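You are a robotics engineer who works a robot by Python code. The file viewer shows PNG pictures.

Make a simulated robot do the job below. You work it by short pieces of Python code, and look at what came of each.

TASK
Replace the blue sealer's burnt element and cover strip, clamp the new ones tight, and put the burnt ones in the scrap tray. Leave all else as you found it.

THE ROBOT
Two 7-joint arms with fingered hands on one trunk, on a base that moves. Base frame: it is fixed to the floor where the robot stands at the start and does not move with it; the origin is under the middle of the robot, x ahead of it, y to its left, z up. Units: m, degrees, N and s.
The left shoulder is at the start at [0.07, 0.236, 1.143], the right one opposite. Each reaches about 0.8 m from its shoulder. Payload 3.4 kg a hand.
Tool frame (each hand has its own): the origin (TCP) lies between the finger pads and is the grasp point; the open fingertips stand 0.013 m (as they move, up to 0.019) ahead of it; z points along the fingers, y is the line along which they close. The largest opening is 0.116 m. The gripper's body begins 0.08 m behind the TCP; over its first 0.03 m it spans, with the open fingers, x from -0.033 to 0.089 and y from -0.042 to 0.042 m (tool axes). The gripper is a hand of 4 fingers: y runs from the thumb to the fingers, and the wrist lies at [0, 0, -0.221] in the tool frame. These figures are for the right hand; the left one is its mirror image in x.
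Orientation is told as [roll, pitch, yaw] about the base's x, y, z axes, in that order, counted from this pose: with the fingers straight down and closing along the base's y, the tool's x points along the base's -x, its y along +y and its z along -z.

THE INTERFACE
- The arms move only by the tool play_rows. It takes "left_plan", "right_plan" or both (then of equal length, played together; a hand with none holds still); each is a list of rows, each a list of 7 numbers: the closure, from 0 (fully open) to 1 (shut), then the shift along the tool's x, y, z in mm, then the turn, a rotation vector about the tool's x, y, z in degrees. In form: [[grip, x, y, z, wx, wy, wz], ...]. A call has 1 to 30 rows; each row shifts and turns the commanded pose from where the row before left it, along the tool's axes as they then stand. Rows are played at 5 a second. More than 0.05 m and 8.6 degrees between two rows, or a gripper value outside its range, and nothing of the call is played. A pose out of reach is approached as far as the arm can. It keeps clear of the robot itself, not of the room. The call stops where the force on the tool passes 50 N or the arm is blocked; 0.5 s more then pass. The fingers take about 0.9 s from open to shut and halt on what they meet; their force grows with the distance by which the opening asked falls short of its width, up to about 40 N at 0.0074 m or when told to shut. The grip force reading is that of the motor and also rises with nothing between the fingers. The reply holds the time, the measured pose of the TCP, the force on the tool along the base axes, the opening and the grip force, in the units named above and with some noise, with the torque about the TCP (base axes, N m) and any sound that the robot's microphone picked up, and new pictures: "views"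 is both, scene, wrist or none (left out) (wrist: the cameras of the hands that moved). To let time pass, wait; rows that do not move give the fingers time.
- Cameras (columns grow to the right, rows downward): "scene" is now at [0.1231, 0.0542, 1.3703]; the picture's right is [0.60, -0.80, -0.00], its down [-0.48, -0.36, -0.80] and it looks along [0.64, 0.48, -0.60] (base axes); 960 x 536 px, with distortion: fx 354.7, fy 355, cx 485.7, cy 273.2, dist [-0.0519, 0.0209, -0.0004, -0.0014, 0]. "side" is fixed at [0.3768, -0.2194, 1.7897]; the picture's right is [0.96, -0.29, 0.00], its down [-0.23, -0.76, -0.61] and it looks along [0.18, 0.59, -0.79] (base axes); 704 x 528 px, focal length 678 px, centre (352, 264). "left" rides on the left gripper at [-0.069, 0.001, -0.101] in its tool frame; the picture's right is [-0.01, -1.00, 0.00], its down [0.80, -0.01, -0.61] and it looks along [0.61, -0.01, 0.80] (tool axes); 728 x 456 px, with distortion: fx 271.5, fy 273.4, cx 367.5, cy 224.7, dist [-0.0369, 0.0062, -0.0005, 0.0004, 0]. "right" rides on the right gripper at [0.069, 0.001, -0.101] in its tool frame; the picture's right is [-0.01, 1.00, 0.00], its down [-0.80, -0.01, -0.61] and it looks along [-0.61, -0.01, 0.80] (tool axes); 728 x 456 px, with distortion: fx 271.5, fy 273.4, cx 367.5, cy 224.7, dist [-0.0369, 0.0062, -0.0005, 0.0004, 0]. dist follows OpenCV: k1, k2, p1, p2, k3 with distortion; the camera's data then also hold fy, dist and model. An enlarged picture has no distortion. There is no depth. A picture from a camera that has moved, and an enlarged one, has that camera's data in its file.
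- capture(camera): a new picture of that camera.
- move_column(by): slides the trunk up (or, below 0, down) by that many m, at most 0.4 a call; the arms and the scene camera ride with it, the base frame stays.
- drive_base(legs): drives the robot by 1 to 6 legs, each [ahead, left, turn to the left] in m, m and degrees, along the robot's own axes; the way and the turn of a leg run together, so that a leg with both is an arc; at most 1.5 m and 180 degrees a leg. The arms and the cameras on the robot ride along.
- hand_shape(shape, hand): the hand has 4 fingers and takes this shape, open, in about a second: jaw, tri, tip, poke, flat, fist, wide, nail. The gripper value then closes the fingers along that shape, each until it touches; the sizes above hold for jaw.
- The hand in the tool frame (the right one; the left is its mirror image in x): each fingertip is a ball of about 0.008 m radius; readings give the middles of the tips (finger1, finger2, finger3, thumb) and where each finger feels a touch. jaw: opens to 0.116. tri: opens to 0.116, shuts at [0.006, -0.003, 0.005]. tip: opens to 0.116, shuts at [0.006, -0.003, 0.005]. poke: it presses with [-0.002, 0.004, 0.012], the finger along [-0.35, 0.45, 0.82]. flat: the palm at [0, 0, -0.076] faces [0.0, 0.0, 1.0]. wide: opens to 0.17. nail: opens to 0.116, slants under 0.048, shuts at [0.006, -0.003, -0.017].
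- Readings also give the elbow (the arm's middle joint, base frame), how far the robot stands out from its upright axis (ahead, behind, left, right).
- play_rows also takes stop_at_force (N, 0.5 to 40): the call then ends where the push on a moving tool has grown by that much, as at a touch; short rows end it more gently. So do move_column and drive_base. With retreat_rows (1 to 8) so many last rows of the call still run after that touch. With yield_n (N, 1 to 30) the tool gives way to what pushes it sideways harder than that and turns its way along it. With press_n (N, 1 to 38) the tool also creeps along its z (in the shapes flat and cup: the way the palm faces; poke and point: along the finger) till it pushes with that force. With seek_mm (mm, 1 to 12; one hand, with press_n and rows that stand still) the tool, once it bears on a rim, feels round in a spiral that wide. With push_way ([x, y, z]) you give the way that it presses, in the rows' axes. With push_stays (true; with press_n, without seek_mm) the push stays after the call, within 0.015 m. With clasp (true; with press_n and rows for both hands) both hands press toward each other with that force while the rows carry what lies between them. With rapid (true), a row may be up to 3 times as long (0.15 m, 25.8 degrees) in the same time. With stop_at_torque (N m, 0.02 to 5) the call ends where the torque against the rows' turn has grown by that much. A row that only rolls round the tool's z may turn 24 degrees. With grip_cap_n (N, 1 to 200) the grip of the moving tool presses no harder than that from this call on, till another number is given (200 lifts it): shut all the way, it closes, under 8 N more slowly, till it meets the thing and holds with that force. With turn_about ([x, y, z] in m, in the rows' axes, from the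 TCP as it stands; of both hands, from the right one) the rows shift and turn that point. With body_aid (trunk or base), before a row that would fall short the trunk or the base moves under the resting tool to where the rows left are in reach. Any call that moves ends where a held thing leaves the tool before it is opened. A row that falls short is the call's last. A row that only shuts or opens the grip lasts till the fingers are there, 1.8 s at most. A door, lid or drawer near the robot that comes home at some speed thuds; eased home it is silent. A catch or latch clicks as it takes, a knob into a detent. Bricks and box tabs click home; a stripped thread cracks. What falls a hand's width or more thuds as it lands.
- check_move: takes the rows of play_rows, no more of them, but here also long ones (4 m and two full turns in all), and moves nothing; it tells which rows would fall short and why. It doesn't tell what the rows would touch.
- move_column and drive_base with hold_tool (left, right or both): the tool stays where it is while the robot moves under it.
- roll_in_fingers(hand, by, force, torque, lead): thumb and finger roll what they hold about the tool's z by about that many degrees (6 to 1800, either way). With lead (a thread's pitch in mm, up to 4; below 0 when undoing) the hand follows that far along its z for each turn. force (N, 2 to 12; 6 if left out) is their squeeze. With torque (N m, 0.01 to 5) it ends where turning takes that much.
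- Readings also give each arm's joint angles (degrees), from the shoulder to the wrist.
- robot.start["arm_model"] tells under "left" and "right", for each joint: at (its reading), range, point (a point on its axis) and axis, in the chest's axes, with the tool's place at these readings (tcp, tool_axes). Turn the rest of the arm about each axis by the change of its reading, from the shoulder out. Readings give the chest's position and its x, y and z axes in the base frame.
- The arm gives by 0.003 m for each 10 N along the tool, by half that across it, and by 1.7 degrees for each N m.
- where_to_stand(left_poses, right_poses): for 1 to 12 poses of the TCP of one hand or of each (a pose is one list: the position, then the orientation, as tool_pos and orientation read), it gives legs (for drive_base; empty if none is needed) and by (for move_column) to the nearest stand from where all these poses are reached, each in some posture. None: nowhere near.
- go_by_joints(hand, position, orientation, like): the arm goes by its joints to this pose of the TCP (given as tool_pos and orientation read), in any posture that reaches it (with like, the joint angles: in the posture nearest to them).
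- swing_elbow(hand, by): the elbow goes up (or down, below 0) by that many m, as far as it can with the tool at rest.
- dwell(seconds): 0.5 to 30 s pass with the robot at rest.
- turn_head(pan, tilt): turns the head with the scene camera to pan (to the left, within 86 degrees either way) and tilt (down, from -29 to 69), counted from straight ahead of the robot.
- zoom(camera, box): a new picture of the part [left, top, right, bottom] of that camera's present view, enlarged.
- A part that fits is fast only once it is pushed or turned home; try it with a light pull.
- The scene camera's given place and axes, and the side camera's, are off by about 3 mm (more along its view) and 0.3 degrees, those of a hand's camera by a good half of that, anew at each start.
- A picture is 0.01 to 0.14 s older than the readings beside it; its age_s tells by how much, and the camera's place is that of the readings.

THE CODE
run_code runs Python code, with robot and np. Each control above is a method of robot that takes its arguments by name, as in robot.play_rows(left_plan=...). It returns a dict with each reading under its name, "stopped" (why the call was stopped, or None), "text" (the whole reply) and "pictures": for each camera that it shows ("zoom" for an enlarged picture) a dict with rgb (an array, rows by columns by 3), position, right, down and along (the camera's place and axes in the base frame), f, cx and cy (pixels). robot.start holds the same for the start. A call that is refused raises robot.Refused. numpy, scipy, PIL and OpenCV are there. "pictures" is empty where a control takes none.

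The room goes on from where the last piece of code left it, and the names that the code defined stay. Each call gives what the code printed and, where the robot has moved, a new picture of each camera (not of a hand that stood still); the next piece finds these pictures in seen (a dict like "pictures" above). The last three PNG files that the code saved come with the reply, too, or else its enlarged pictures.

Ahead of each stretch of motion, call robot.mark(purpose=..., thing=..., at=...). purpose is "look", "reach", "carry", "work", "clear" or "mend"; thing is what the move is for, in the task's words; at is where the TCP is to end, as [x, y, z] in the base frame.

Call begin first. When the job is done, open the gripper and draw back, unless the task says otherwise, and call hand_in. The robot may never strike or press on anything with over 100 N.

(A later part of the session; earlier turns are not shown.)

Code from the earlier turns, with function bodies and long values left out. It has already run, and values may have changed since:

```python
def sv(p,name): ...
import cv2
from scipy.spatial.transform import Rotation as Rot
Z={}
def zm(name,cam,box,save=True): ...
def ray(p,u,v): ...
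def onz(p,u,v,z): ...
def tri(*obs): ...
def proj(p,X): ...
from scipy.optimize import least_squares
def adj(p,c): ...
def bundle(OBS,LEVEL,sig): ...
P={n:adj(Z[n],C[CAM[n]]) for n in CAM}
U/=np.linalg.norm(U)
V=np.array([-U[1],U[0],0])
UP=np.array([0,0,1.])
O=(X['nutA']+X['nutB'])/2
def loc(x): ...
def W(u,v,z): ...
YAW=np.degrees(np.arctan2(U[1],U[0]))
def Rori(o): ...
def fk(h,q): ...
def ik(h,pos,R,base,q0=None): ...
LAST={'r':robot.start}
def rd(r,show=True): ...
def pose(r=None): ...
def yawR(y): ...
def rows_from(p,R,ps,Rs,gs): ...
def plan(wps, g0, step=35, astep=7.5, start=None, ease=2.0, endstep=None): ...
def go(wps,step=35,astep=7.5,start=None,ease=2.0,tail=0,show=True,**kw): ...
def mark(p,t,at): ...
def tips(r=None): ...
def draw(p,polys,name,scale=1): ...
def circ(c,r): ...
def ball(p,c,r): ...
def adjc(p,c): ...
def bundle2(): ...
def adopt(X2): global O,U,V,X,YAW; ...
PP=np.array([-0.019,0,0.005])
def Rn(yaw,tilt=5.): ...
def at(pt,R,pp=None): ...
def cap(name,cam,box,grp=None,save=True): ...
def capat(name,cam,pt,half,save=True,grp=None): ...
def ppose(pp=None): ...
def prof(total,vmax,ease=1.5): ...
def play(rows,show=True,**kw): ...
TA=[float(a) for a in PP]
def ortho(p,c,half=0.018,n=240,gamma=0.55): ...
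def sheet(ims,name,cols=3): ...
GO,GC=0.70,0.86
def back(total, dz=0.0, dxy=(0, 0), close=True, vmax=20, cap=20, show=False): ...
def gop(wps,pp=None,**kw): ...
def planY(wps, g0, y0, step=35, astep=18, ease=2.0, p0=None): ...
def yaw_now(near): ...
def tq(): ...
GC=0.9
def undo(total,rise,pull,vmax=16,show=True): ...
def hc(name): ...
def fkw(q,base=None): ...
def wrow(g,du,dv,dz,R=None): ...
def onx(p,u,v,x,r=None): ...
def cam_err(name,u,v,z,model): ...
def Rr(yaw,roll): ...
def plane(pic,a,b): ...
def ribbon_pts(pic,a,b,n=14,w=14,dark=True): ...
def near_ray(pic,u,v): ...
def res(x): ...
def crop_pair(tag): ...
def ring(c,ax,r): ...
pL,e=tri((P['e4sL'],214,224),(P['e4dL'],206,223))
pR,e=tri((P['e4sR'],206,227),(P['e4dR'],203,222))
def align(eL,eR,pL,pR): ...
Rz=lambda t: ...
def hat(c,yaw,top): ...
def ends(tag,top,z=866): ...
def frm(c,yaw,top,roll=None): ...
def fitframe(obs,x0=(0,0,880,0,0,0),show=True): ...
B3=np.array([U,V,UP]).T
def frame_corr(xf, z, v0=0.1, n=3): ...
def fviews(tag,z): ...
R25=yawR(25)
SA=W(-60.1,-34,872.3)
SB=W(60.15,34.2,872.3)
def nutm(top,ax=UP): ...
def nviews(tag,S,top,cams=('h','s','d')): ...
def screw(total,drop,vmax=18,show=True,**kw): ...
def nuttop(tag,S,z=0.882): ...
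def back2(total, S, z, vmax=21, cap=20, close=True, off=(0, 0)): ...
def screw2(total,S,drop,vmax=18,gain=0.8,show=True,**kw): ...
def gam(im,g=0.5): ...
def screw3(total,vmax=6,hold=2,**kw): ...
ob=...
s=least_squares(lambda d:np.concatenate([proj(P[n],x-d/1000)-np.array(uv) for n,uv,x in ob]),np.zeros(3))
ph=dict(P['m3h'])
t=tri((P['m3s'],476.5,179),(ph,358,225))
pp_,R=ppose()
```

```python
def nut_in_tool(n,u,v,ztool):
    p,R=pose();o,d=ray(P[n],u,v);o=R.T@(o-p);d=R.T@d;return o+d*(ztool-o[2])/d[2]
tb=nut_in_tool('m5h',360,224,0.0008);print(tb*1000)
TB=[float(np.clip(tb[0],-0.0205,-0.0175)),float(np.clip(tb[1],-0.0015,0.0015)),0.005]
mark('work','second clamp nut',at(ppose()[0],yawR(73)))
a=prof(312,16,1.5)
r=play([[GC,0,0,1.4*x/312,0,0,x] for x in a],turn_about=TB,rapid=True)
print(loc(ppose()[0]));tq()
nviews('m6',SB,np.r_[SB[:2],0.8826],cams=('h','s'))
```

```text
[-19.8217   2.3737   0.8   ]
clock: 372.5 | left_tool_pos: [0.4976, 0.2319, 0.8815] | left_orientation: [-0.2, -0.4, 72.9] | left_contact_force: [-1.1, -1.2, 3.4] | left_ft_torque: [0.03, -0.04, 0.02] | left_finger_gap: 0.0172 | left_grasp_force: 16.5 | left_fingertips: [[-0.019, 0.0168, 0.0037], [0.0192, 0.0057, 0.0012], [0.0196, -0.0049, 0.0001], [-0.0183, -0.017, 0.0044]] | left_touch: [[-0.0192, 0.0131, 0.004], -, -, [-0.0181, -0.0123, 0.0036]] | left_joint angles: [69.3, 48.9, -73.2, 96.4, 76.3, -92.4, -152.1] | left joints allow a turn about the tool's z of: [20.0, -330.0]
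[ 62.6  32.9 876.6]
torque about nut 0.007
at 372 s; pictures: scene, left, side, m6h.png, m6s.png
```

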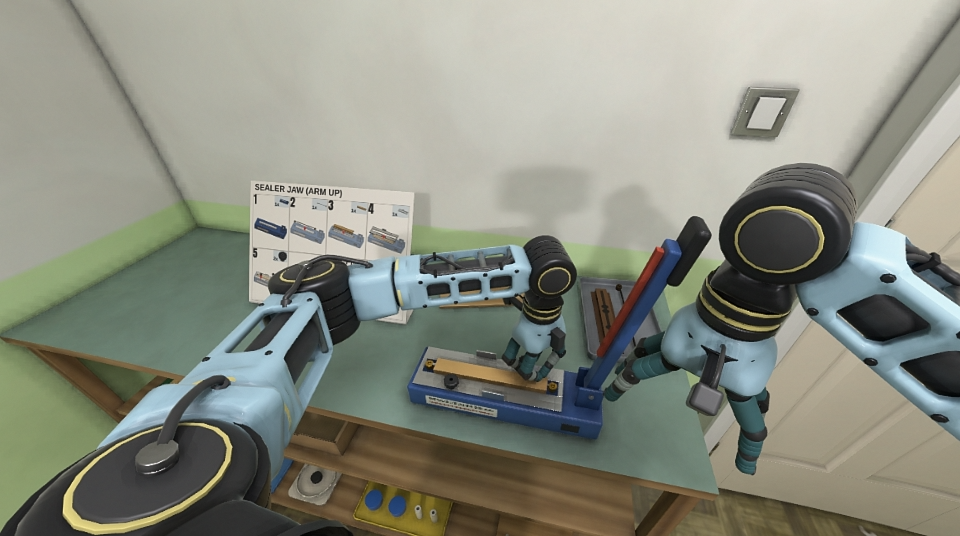

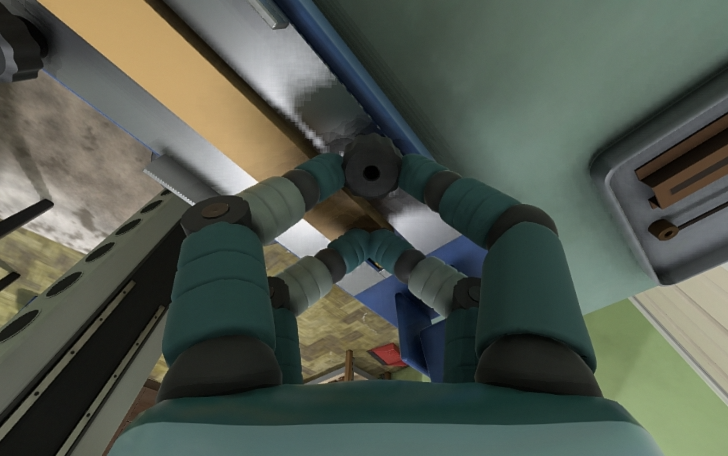

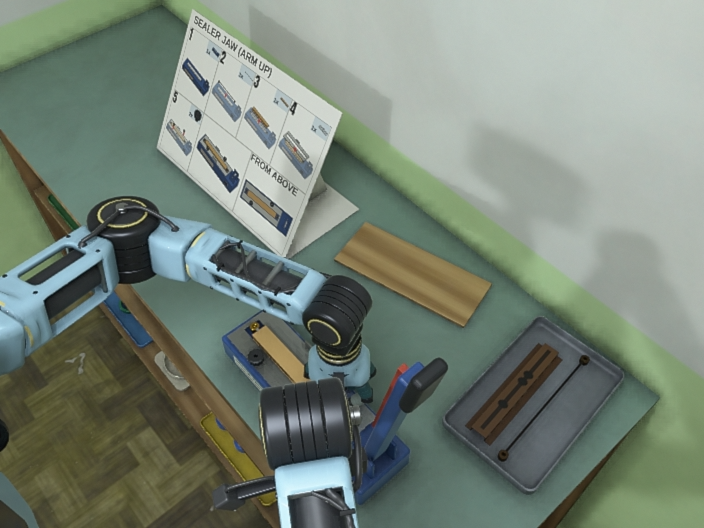

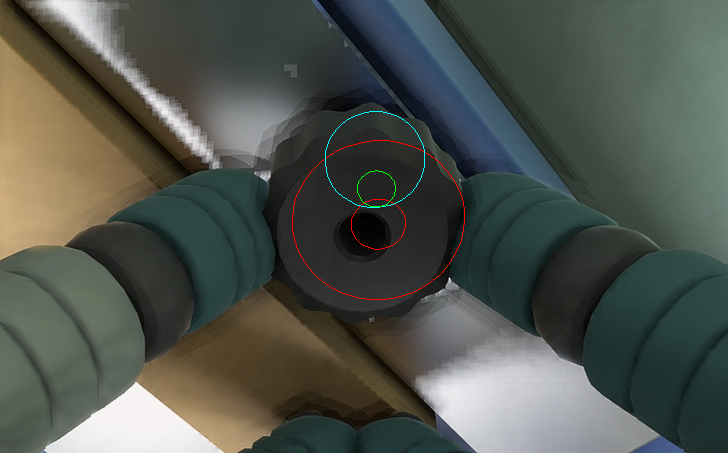

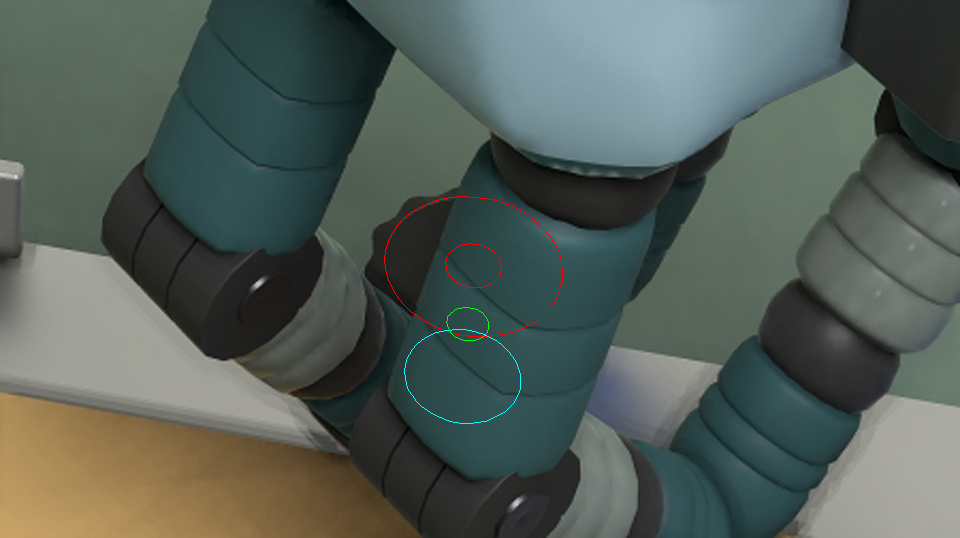

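```python
def back3(total,dz,vmax=21,cap=20,dxy=(0,0)):
    a=prof(total,vmax,1.5)
    rows=[[GO,0,0,0,0,0,0]]+[[GO,0,0,0,0,0,-x] for x in a]
    rows[1][3]=-dz;rows[-1][1:3]=list(dxy)
    return play(rows+[[GC,0,0,0,0,0,0]],turn_about=TA,rapid=True,grip_cap_n=cap)
r=back3(312,1.7)
print(loc(ppose()[0]))
nviews('m7',SB,np.r_[SB[:2],0.8826],cams=('h','s'))
```

```text
clock: 378.5 | left_tool_pos: [0.4889, 0.2436, 0.882] | left_orientation: [0.2, -0.1, 25.2] | left_contact_force: [0.1, 2.6, 0.1] | left_ft_torque: [0.07, 0.02, 0.08] | left_finger_gap: 0.0203 | left_grasp_force: 20.3 | left_fingertips: [[-0.0188, 0.0186, 0.0047], [0.0191, 0.0061, -0.0003], [0.019, -0.0046, -0.0013], [-0.0193, -0.0151, 0.0027]] | left_touch: [[-0.0192, 0.0128, 0.0036], -, -, [-0.0193, -0.0109, 0.0029]] | left_joint angles: [50.5, 45.2, -48.6, 99.5, 64.4, -104.1, 156.1] | left joints allow a turn about the tool's z of: [330.0, -20.0]
[ 62.3  36.2 877. ]
at 379 s; pictures: scene, left, side, m7h.png, m7s.png
```

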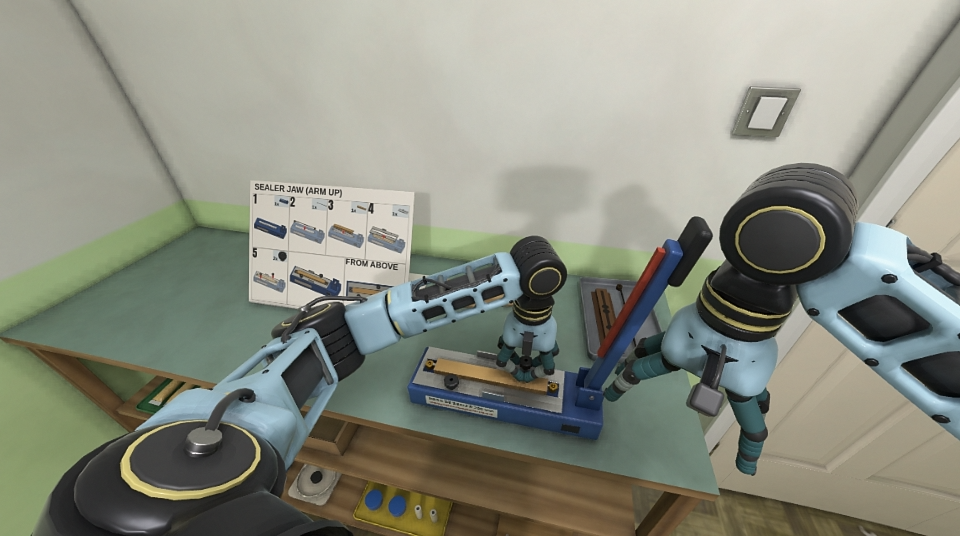

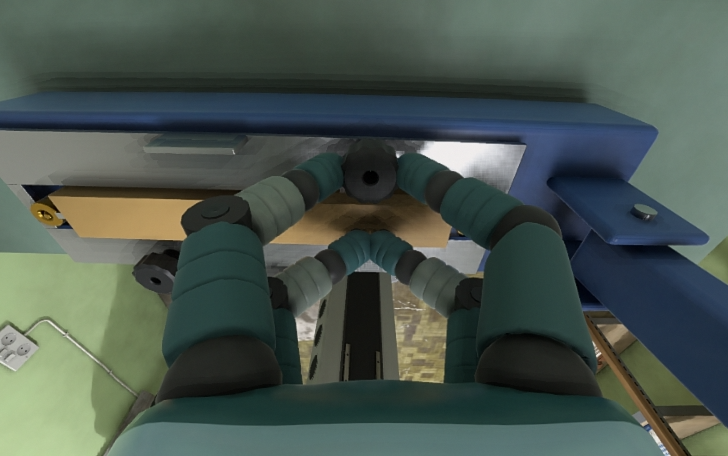

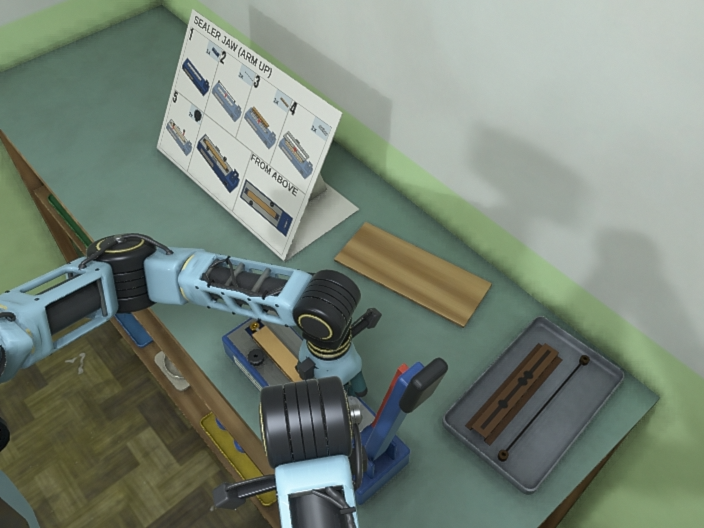

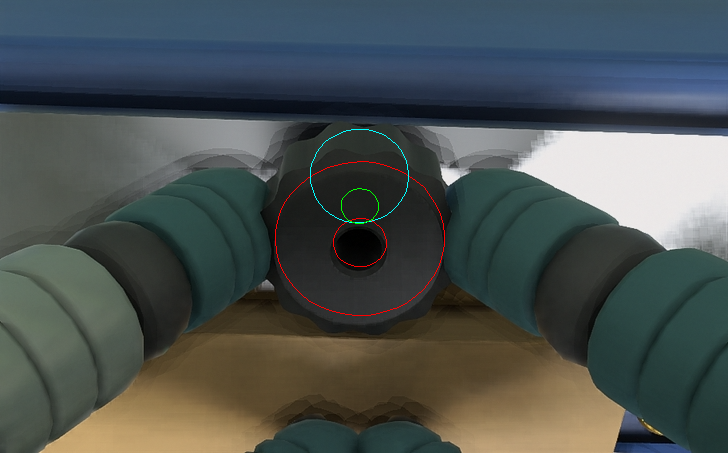

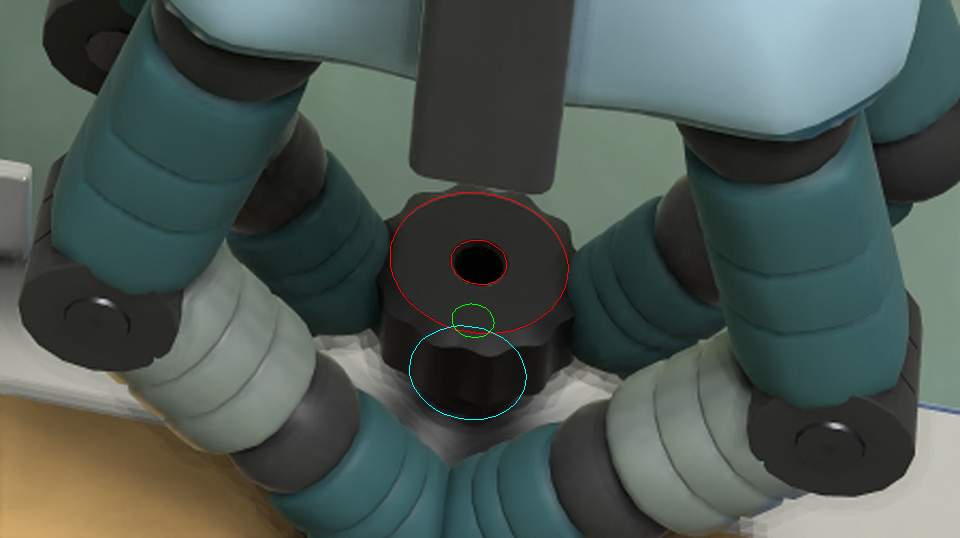

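```python
ref=nut_in_tool('m7h',366,233,0.001);cur=nut_in_tool('m7h',359,246,0.001);e=(cur-ref);print(ref*1000,e*1000)
def stroke(total,drop,c,vmax=19,**kw):
    a=prof(total,vmax,1.5);return play([[GC,0,0,drop*x/total,0,0,x] for x in a],turn_about=[float(v) for v in c],rapid=True,**kw)
def back4(total,dz,c,vmax=21,cap=20):
    a=prof(total,vmax,1.5)
    rows=[[GO,0,0,0,0,0,0]]+[[GO,0,0,0,0,0,-x] for x in a]
    rows[1][3]=-dz;rows[-2][1:3]=[(c[0]-TA[0])*1000,(c[1]-TA[1])*1000]
    return play(rows+[[GC,0,0,0,0,0,0]],turn_about=[float(v) for v in c],rapid=True,grip_cap_n=cap)
c=np.array(TA)+e*[0.9,1,0]
r=stroke(312,0.7,c);print(loc(ppose()[0]));tq()
r=back4(312,0.2,c);print(loc(ppose()[0]))
nviews('m8',SB,np.r_[SB[:2],0.8819],cams=('h','s'))
```

```text
[-17.5987   1.4658   1.    ] [1.8083 0.8507 0.    ]
clock: 382.7 | left_tool_pos: [0.499, 0.2346, 0.8801] | left_orientation: [-0.2, 0.1, 73.0] | left_contact_force: [2.1, -0.5, 0.7] | left_ft_torque: [-0.02, -0.02, -0.02] | left_finger_gap: 0.0199 | left_grasp_force: 19.4 | left_fingertips: [[-0.0193, 0.0169, 0.0037], [0.0191, 0.0061, -0.0003], [0.019, -0.0046, -0.0013], [-0.0194, -0.0177, 0.0038]] | left_touch: [[-0.0189, 0.012, 0.0041], -, -, [-0.019, -0.0123, 0.0043]] | left_joint angles: [67.9, 49.2, -71.4, 96.6, 75.8, -92.8, -152.6] | left joints allow a turn about the tool's z of: [20.0, -330.0]
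[ 60.7  35.3 875.1]
torque about nut 0.021
clock: 388.8 | left_tool_pos: [0.4897, 0.2471, 0.8821] | left_orientation: [0.0, -0.3, 25.3] | left_contact_force: [12.1, 5.7, 1.4] | left_ft_torque: [-0.01, 0.01, -0.03] | left_finger_gap: 0.0128 | left_grasp_force: 3.6 | left_fingertips: [[-0.0192, 0.0035, 0.0011], [0.0191, 0.0207, 0.0035], [0.0192, -0.0025, 0.0013], [-0.0187, -0.0067, 0.0023]] | left_touch: [[-0.0138, 0.0037, -0.0004], [0.022, 0.0225, 0.0109], -, [-0.0132, -0.0033, 0.0019]] | left_joint angles: [50.6, 46.2, -49.0, 100.2, 64.9, -103.3, 156.3] | left joints allow a turn about the tool's z of: [330.0, -20.0]
[ 59.4  38.4 877.2]
at 389 s; pictures: scene, left, side, m8h.png, m8s.png
```

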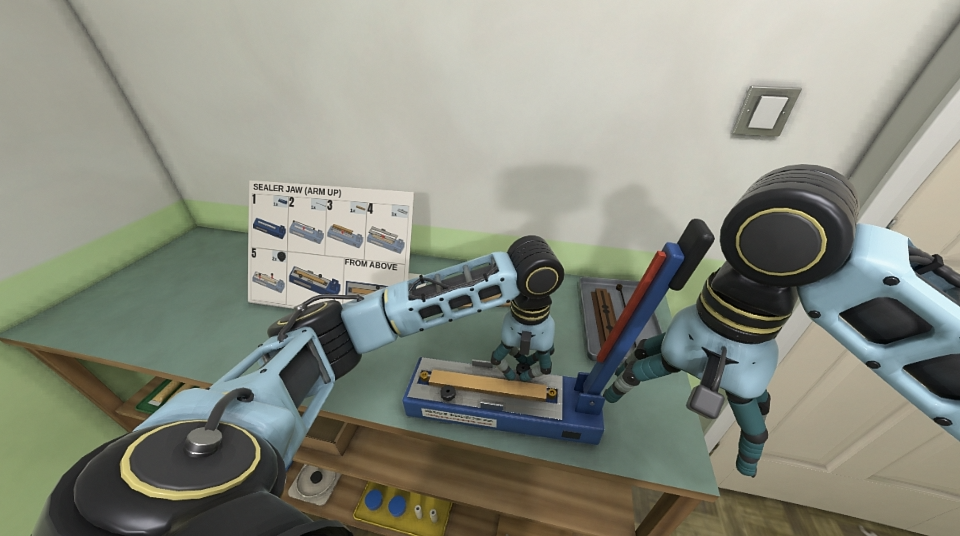

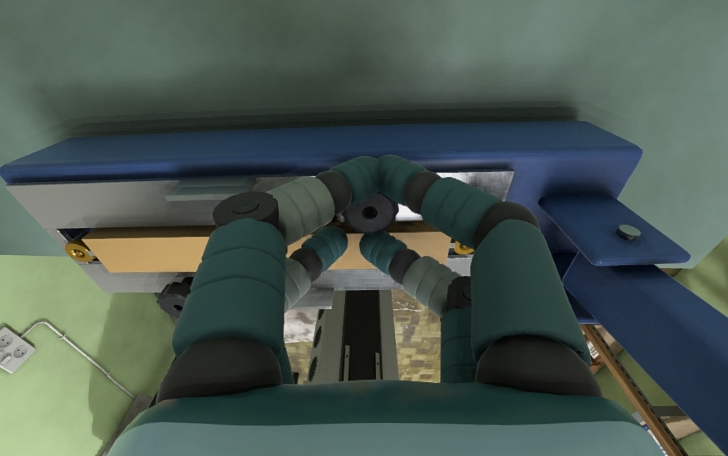

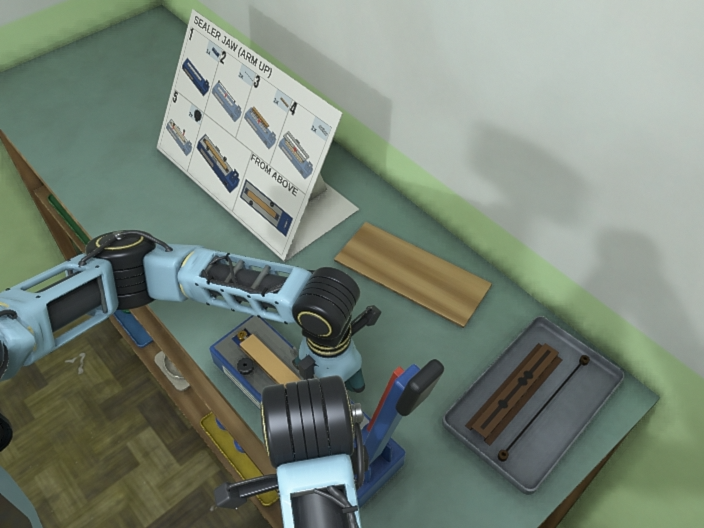

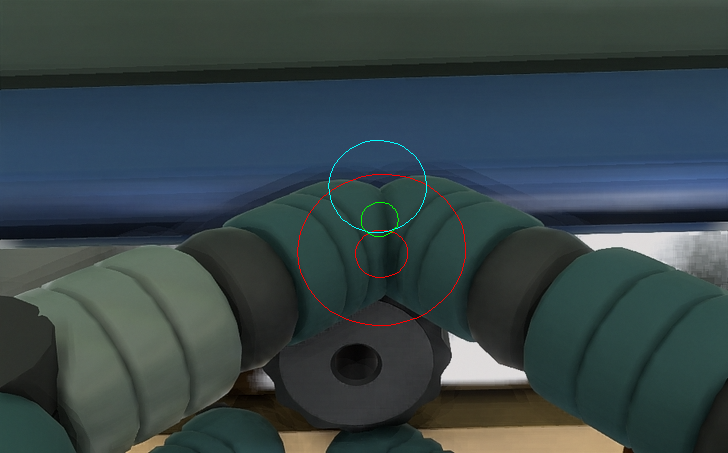

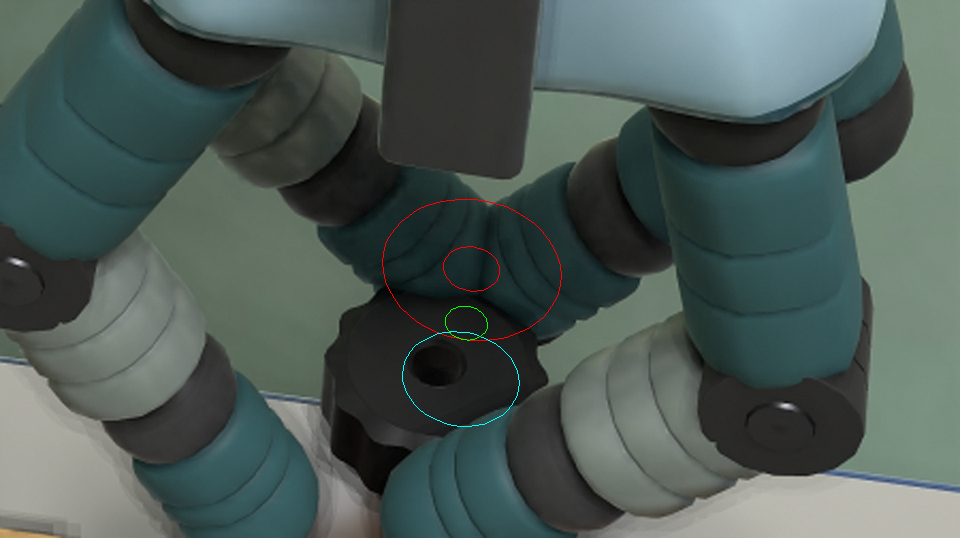

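```python
print(LAST['r']['text'])
cap('x1s','scene',[390,320,620,450]);cap('x1h','left',[270,140,470,300]);cap('x1d','side',[190,290,330,410])
```

```text
clock: 388.8
left_tool_pos: [0.4897, 0.2471, 0.8821]
left_orientation: [0.0, -0.3, 25.3]
left_contact_force: [12.1, 5.7, 1.4]
left_ft_torque: [-0.01, 0.01, -0.03]
left_finger_gap: 0.0128
left_grasp_force: 3.6
left_shape: tip
left_fingertips: [[-0.0192, 0.0035, 0.0011], [0.0191, 0.0207, 0.0035], [0.0192, -0.0025, 0.0013], [-0.0187, -0.0067, 0.0023]]
left_touch: [[-0.0138, 0.0037, -0.0004], [0.022, 0.0225, 0.0109], -, [-0.0132, -0.0033, 0.0019]]
left_joint angles: [50.6, 46.2, -49.0, 100.2, 64.9, -103.3, 156.3]
left_elbow: [0.2389, 0.4217, 1.0466]
right_tool_pos: [0.4144, 0.0215, 1.0551]
right_orientation: [-0.1, 0.3, 0.3]
right_contact_force: [0.5, -0.4, 0.5]
right_ft_torque: [-0.02, -0.01, -0.01]
right_finger_gap: 0.1157
right_grasp_force: 0.1
right_shape: jaw
right_fingertips: [[0.0193, 0.0658, 0.0048], [-0.0201, 0.0661, 0.0044], [-0.0193, -0.0659, 0.0049], [0.0189, -0.0658, 0.0048]]
right_joint angles: [84.9, 8.7, -63.8, 93.8, 86.1, -115.6, -7.0]
right_elbow: [0.3486, -0.2515, 1.1503]
left joints allow a turn about the tool's z of: [330.0, -20.0]
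trunk travel left (down, up): [-0.668, 0.272]
robot x, y, heading: [-0.001, -0.0034, 0.4]
stands out: [0.578, 0.263, 0.498, 0.314]
chest position: [0.0076, 0.0049, 1.1615]
chest axes: [[1.0, 0.0045, -0.0055], [-0.0045, 1.0, -0.0022], [0.0055, 0.0022, 1.0]]
head pan, tilt: [36.8, 36.4]
at 389 s; pictures: x1s.png, x1h.png, x1d.png
```

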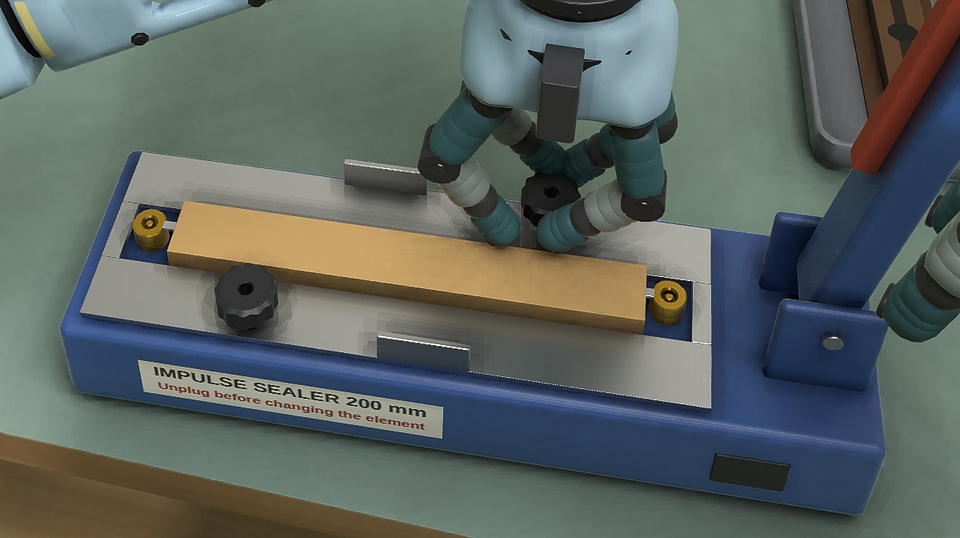

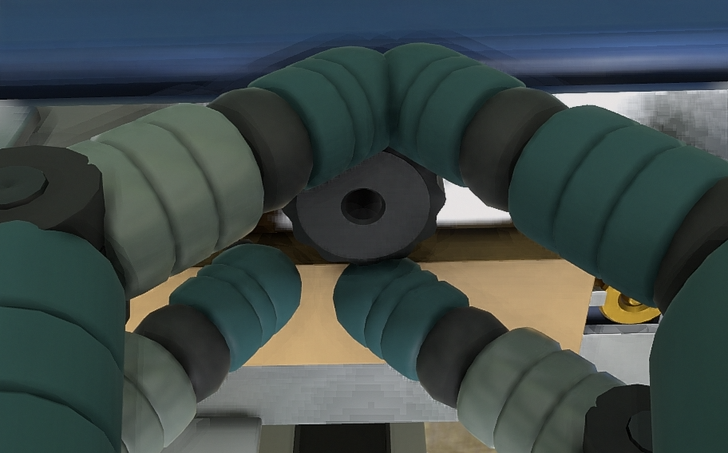

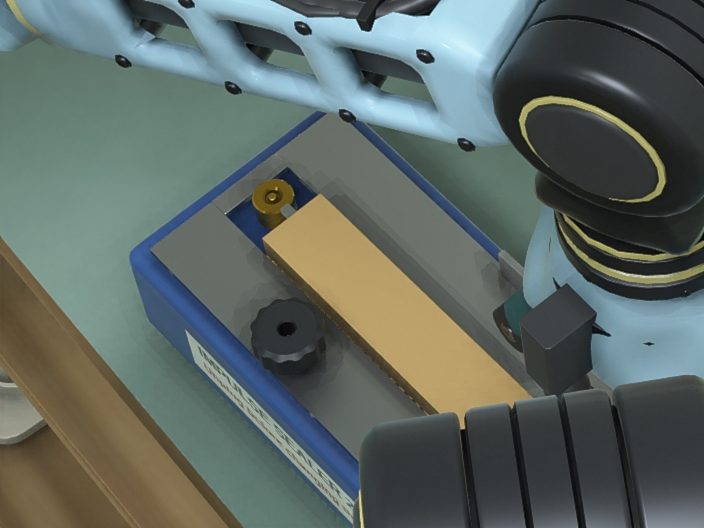

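```python
qL=tri((P['x1s'],149.5,223),(P['x1d'],273,197));print(loc(qL[0]),qL[1])
qR=onz(P['x1s'],669,296,0.8669);print(loc(qR),np.linalg.norm(qR-qL[0]))
na=tri((P['x1s'],245.5,288.5),(P['x1d'],286.5,329));print('nutA',loc(na[0]),na[1])
print('nutB',loc(onz(P['x1s'],550.5,192,0.8819)))
print('turn',np.degrees(np.arctan2(*(qR-qL[0])[[1,0]]))-YAW)
print([loc(t).tolist() for t in tips()])
p,R=pose();print('touch2',loc(p+R@np.array([0.022,0.0225,0.0109])))
print('bench edge',loc(onz(P['x1s'],0,434,0.7995)),loc(onz(P['x1s'],440,533,0.7995)),'sealer foot',loc(onz(P['x1s'],78,393,0.7995)),loc(onz(P['x1s'],860,514,0.7995)))
```

```text
[-113.4  -23.7  866.7] [np.float64(0.1), np.float64(0.1)]
[112.8 -11.3 866.9] 0.22656793965140004
nutA [-58.3 -55.2 880.1] [np.float64(0.0), np.float64(0.0)]
nutB [ 57.6  19.5 881.9]
turn 3.143284537476447
[[55.9, 38.5, 881.1], [39.3, -0.0, 878.5], [62.5, 0.2, 880.7], [66.2, 38.2, 879.9]]
touch2 [ 37.6  -2.9 871.1]
bench edge [-162.8  -96.   799.5] [ 32.8 -96.4 799.5] sealer foot [-137.3  -70.4  799.5] [201.7 -50.6 799.5]
at 389 s; pictures: none, as the robot has not moved
```

```python
OLD=dict(O=O.copy(),U=U.copy(),V=V.copy(),YAW=YAW,pL=pL.copy(),pR=pR.copy())
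def reframe(qL,qR):
    global O,U,V,YAW,pL,pR,SA,SB,B3
    a=np.arctan2(*(qR-qL)[[1,0]])-np.arctan2(*(pR-pL)[[1,0]]);Rz=Rot.from_euler('z',a).as_matrix()
    m0=(pL+pR)/2;m1=(qL+qR)/2;m1=np.r_[m1[:2],m0[2]]
    f=lambda x:Rz@(x-m0)+m1
    o=f(np.r_[O[:2],m0[2]]);O=np.r_[o[:2],O[2:]];U=Rz@U;V=Rz@V;YAW+=np.degrees(a);pL,pR,SA,SB=f(pL),f(pR),f(SA),f(SB);B3=np.array([U,V,UP]).T
reframe(qL[0],qR)
print(O,YAW,loc(SB),loc(na[0]),loc(onz(P['x1s'],550.5,192,0.8819)))
pp_,R=ppose();d=(np.r_[SB[:2],0.8835]-pp_)@B3*1000;d[1]+=2.0;print(loc(pp_),d)
mark('mend','second clamp nut',at(np.r_[SB[:2],0.8785],R25))
r=play([wrow(0.8,0,2,1),wrow(GO,0,0,5),wrow(GO,d[0]*0.5,(d[1]-2)*0.3,0),wrow(GO,d[0]*0.5,(d[1]-2)*0.45,0),wrow(GO,0,(d[1]-2)*0.25,-1),[GO,0,0,0,0,0,0]])
print(loc(ppose()[0]))
nviews('m9',SB,np.r_[SB[:2],0.8819],cams=('h','s'))
```

```text
[0.4311 0.2862 0.    ] -62.4000387941307 [ 60.1  34.2 872.3] [-60.2 -34.1 880.1] [ 59.7  34.  881.9]
[ 62.6  52.8 877.2] [ -2.4525 -16.6285   6.3004]
clock: 390.3 | left_tool_pos: [0.4704, 0.2387, 0.8876] | left_orientation: [-0.1, -0.1, 25.1] | left_contact_force: [0.5, -0.2, -0.7] | left_ft_torque: [0.03, -0.02, 0.03] | left_finger_gap: 0.0342 | left_grasp_force: 0.0 | left_fingertips: [[-0.019, 0.0259, 0.0047], [0.0184, 0.0239, 0.0056], [0.0193, -0.0254, 0.0039], [-0.0189, -0.0247, 0.0047]] | left_joint angles: [49.2, 47.4, -48.4, 104.6, 65.9, -104.3, 159.0] | left joints allow a turn about the tool's z of: [330.0, -20.0]
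[ 61.2  31.8 882.6]
at 390 s; pictures: scene, left, side, m9h.png, m9s.png
```

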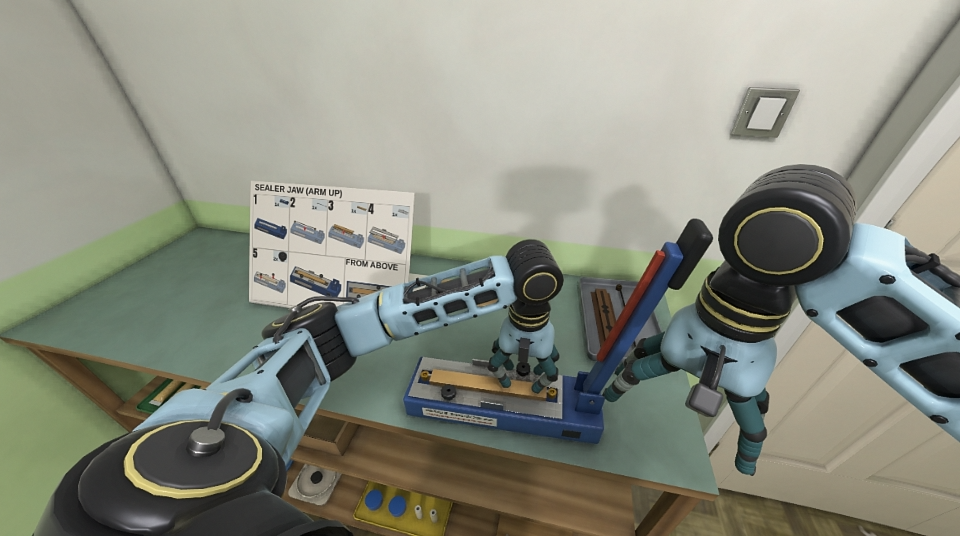

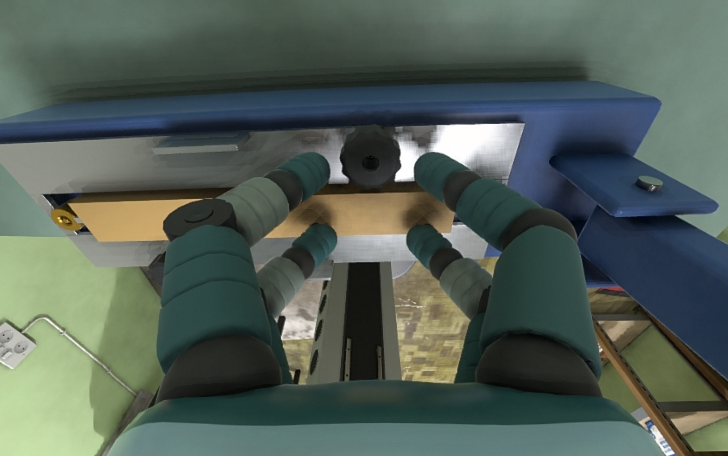

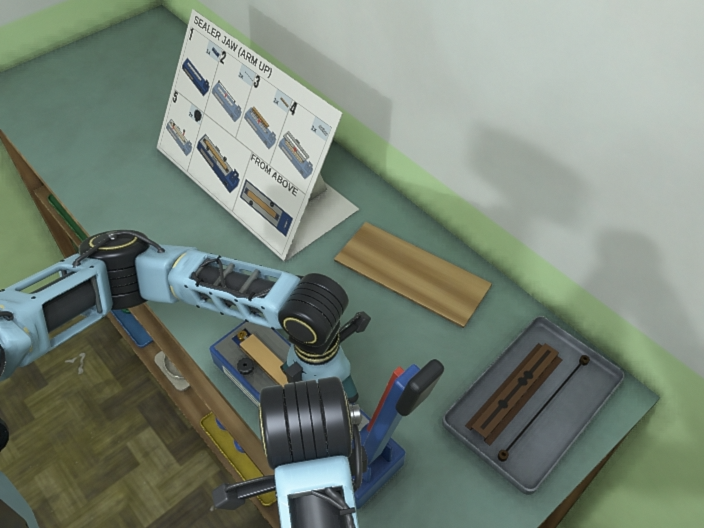

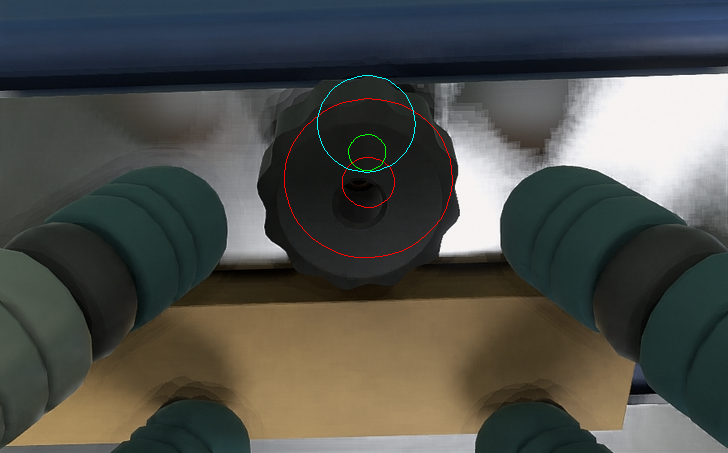

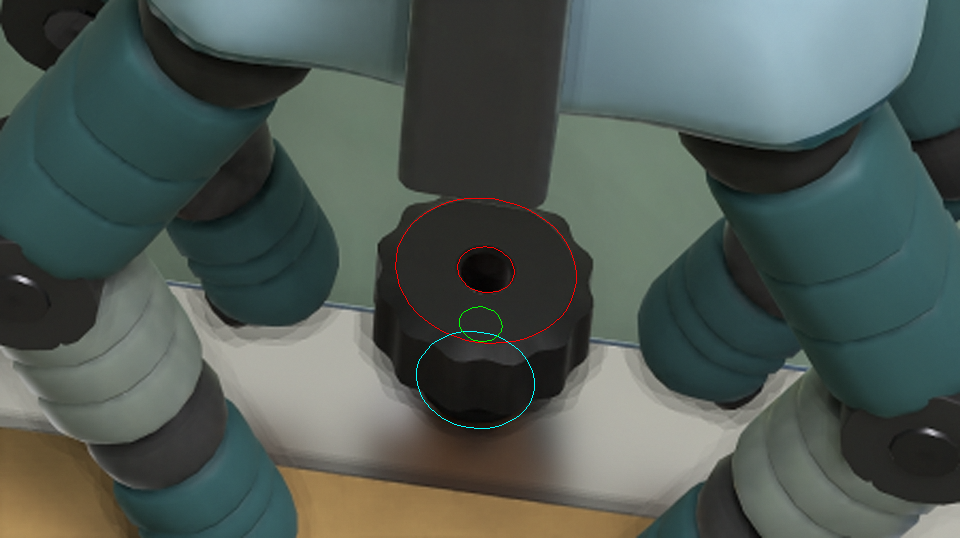

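```python
cap('m9a','left',[20,175,140,255],save=False)
cov=[W(-101.2,13.4,869.3),W(103,13.4,869.3),W(103,-13.2,869.3),W(-101.2,-13.2,869.3),W(-101.2,13.4,869.3)]
draw(P['m9a'],[(cov,'red'),([pL],'lime')],'m9a.png')
draw(P['m9h'],[(cov,'red'),([np.r_[SB[:2],0.8819]],'lime')],'m9h.png')
cap('m9c','scene',[410,350,570,410],save=False);draw(P['m9c'],[(cov,'red'),([pL],'lime'),([pR],'lime')]+frm(W(-0.3,0.2,0),YAW,859.8)[:2],'m9c.png')
```

```text
at 390 s; pictures: m9a.png, m9h.png, m9c.png
```

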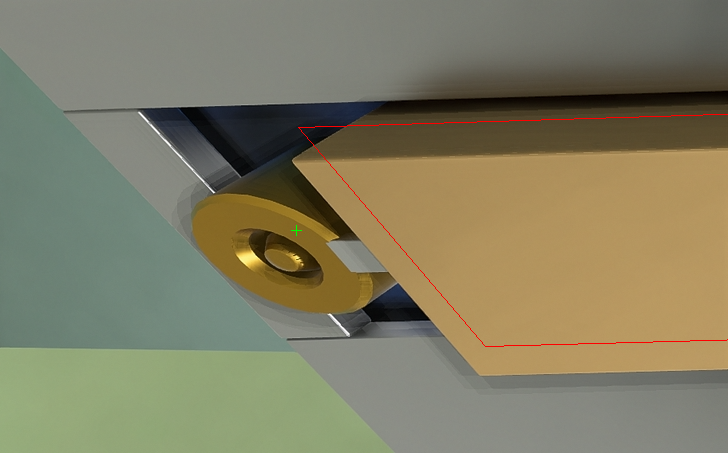

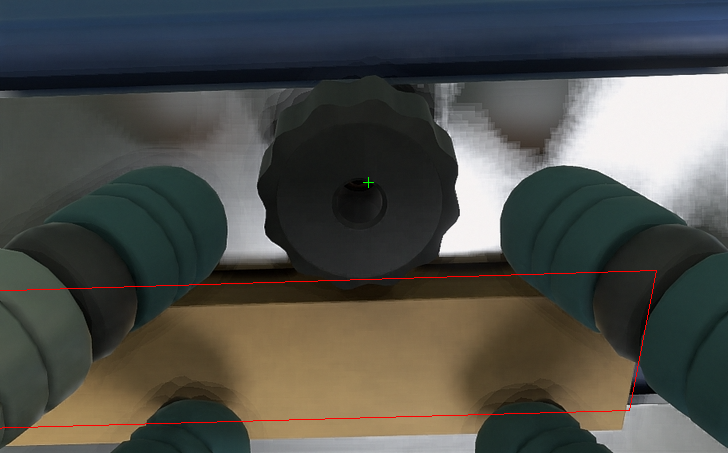

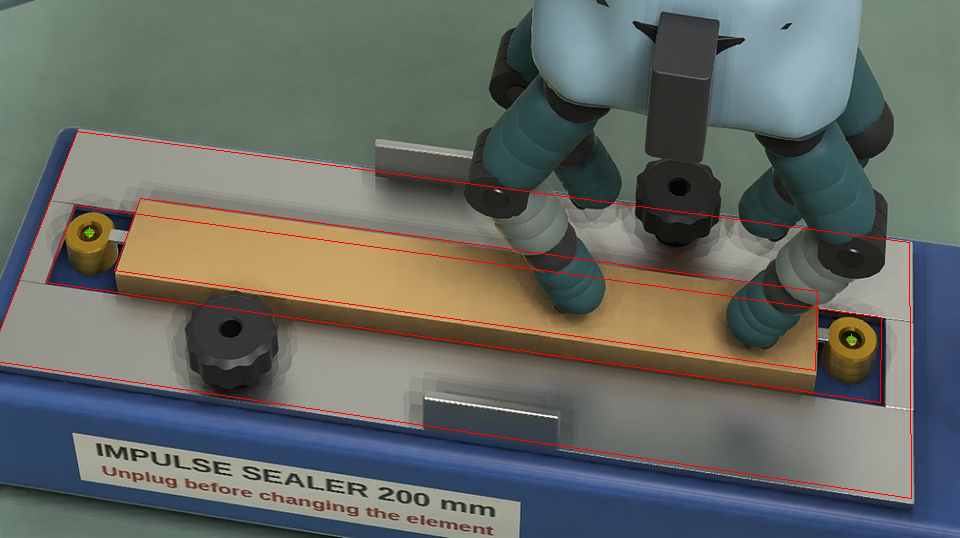

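```python
ob=[('m9a',(283,261),pL),('m9h',(359,203),np.r_[SB[:2],0.8819]),('m9h',(624,429),W(103,-14,869.3)),('m9a',(292,160),W(-101.2,13.0,869.3)),('m9a',(480,376),W(-101.2,-13.6,869.3))]
s=least_squares(lambda d:np.concatenate([proj(P[n],x-d/1000)-np.array(uv) for n,uv,x in ob]),np.zeros(3));print(s.x@B3,np.round(s.fun,1))
ph=P['m9h'];p,R=pose()
camt=R.T@(ph['position']-p);print(camt*1000)
print('true pinch',loc(ppose()[0]+s.x/1000))
for n in('m7h','m5h','n4h','n9h0'): print(n,np.round(P[n]['position'],4))
```

```text
[ 1.0593  2.1073 -1.7237] [ 3.2 -3.2  1.5  1.8 -0.9  2.  -1.4  0.8 -2.5 -0.3]
[-66.8785   3.3033 -99.3913]
true pinch [ 62.2  33.9 880.9]
m7h [0.5488 0.2753 0.9823]
m5h [0.5458 0.2742 0.9828]
n4h [0.4351 0.357  0.9831]
n9h0 [0.4359 0.3568 0.98  ]
at 390 s; pictures: none, as the robot has not moved
```

```python
adjt=R.T@(P['m9h']['position']-Z['m9h']['position']);print(adjt*1000)
CAMT=np.array([-0.069,0.001,-0.101])+adjt
cam=np.mean([P[n]['position'] for n in('m9a','m9h')],0)
print([np.round(P[n]['position']*1000,1) for n in('m9a','m9h')])
def truepinch(ob):
    def f(c):
        out=[]
        for n,uv,x in ob:
            q=dict(P[n]);q['position']=c/1000;out.append(proj(q,x)-np.array(uv))
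        return np.concatenate(out)
    s=least_squares(f,P[ob[0][0]]['position']*1000);R=pose()[1]
    return s.x/1000+R@(PP-CAMT),np.round(s.fun,1)
tp,res=truepinch(ob);print(loc(tp),res)
q=dict(P['m9h']);q['position']=tp-R@(PP-CAMT);print('pinch pixel',proj(q,tp),proj(q,tp+UP*0.0035))
```

```text
[-0.8702  2.735   1.3948]
[array([529.3, 270.1, 987.1]), array([529.3, 270.1, 987.1])]
[ 62.5  30.9 880.7] [ 3.2 -3.2  1.5  1.8 -0.9  2.  -1.4  0.8 -2.5 -0.3]
pinch pixel [379.7678 223.9503] [380.4433 236.3714]
at 390 s; pictures: none, as the robot has not moved
```

```python
mark('work','second clamp nut',at(np.r_[SB[:2],0.878],R25))
r=play([wrow(GO,-0.7,2.9,-1.2),wrow(GO,0,0,-1.3),[GC,0,0,0,0,0,0]],grip_cap_n=20);print(loc(ppose()[0]))
hc('m10h')
import scipy.ndimage as ndi
def hole(n,show=False):
    g=cv2.GaussianBlur(P[n]['rgb'].astype('f4').mean(2),(0,0),2)
    # dark bore with a lighter ring round it
    k=np.zeros((101,101),'f4');yy,xx=np.mgrid[-50:51,-50:51];rr=np.hypot(xx,yy/0.93)
    k[rr<24]=-1/(rr<24).sum();m=(rr>31)&(rr<48);k[m]=1/m.sum()
    c=cv2.filter2D(np.log(g+5),-1,k)[170:290,310:420];v,u=np.unravel_index(np.argmax(c),c.shape);return u+310,v+170
print({n:hole(n) for n in('n4h','n6h','n7h','n9h0','m5h','m7h','m9h','m10h')})
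```

```text
clock: 391.9 | left_tool_pos: [0.4717, 0.2401, 0.8847] | left_orientation: [-0.2, 0.0, 25.0] | left_contact_force: [-0.5, -0.7, 0.7] | left_ft_torque: [-0.02, 0.05, -0.07] | left_finger_gap: 0.0194 | left_grasp_force: 14.9 | left_fingertips: [[-0.0181, 0.0175, 0.0037], [0.0194, 0.0056, 0.0008], [0.0191, -0.006, 0.0009], [-0.0186, -0.0172, 0.0044]] | left_touch: [[-0.018, 0.0129, 0.0037], -, -, [-0.0204, -0.0133, 0.0041]] | left_joint angles: [49.1, 47.5, -48.4, 104.0, 65.8, -104.0, 158.3] | left joints allow a turn about the tool's z of: [330.0, -20.0]
[ 60.6  33.6 879.7]
{'n4h': (np.int64(364), np.int64(235)), 'n6h': (np.int64(365), np.int64(229)), 'n7h': (np.int64(380), np.int64(225)), 'n9h0': (np.int64(364), np.int64(243)), 'm5h': (np.int64(358), np.int64(225)), 'm7h': (np.int64(359), np.int64(249)), 'm9h': (np.int64(419), np.int64(275)), 'm10h': (np.int64(367), np.int64(226))}
at 392 s; pictures: scene, left, side, m10h.png
```

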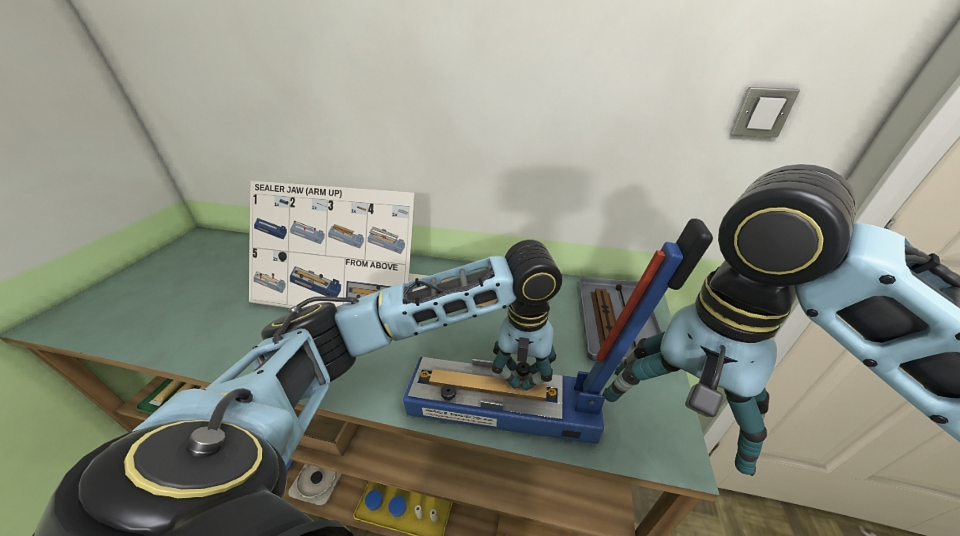

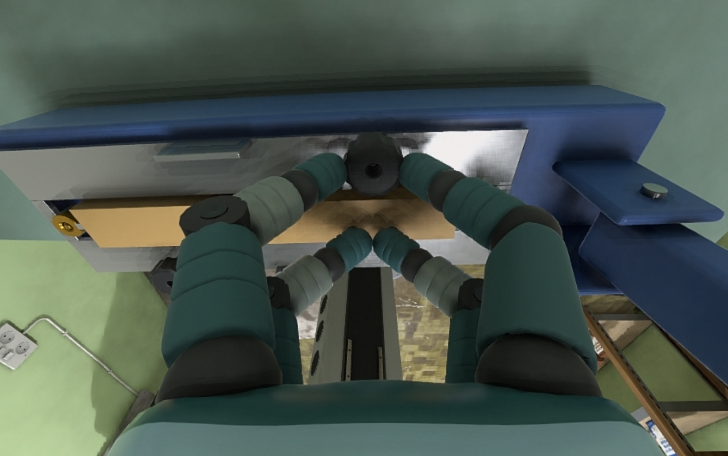

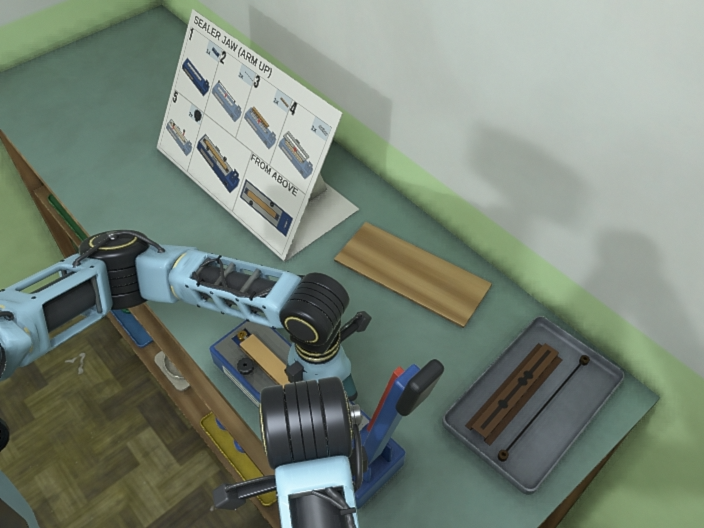

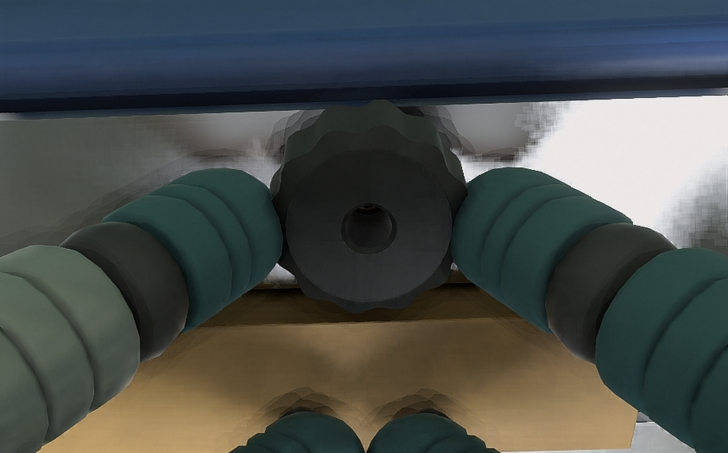

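```python
def back5(total,c=TA,lift=5.,down=3.,vmax=21):
    a=prof(total,vmax,1.5)
    rows=[[GO,0,0,-0.8,0,0,0],[GO,0,0,-(lift-0.8),0,0,-a[0]*0.3]]+[[GO,0,0,0,0,0,-x] for x in [a[0]*0.7+0]+list(a[1:])]
    rows[-1][3]=down
    return play(rows,turn_about=[float(v) for v in c],rapid=True)
r=stroke(320,0.7,TA);print(loc(ppose()[0]));tq()
hc('m11h');print(hole('m11h'))
if not r['stopped'] and np.linalg.norm(r['left_contact_force'])<8:
    r=back5(320);print(loc(ppose()[0]))
    nviews('m12',SB,np.r_[SB[:2],0.8812],cams=('h','s'))
```

```text
clock: 396.4 | left_tool_pos: [0.482, 0.2318, 0.8837] | left_orientation: [0.0, 0.0, 65.1] | left_contact_force: [1.1, -2.4, 0.4] | left_ft_torque: [-0.04, 0.02, -0.01] | left_finger_gap: 0.0194 | left_grasp_force: 19.4 | left_fingertips: [[-0.0184, 0.0173, 0.0035], [0.0186, 0.0056, -0.0003], [0.0193, -0.0057, 0.0002], [-0.0187, -0.0163, 0.0027]] | left_touch: [[-0.0182, 0.0115, 0.004], -, -, [-0.0189, -0.0119, 0.004]] | left_joint angles: [67.2, 51.2, -71.3, 101.3, 76.1, -93.1, -157.9] | left joints allow a turn about the tool's z of: [10.0, -340.0]
[ 60.3  35.  878.7]
torque about nut 0.028
(np.int64(364), np.int64(228))
clock: 401.4 | left_tool_pos: [0.4714, 0.2394, 0.8869] | left_orientation: [0.0, 0.0, 25.1] | left_contact_force: [-0.8, 0.0, 0.1] | left_ft_torque: [-0.01, 0.01, 0.01] | left_finger_gap: 0.0364 | left_grasp_force: 0.1 | left_fingertips: [[-0.0187, 0.0248, 0.0035], [0.0198, 0.0252, 0.0043], [0.0189, -0.0239, 0.0046], [-0.0191, -0.0256, 0.0043]] | left_joint angles: [50.3, 47.7, -49.4, 103.8, 66.6, -103.9, 158.6] | left joints allow a turn about the tool's z of: [330.0, -20.0]
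[ 61.   33.  881.9]
at 401 s; pictures: scene, left, side, m11h.png, m12h.png, m12s.png
```

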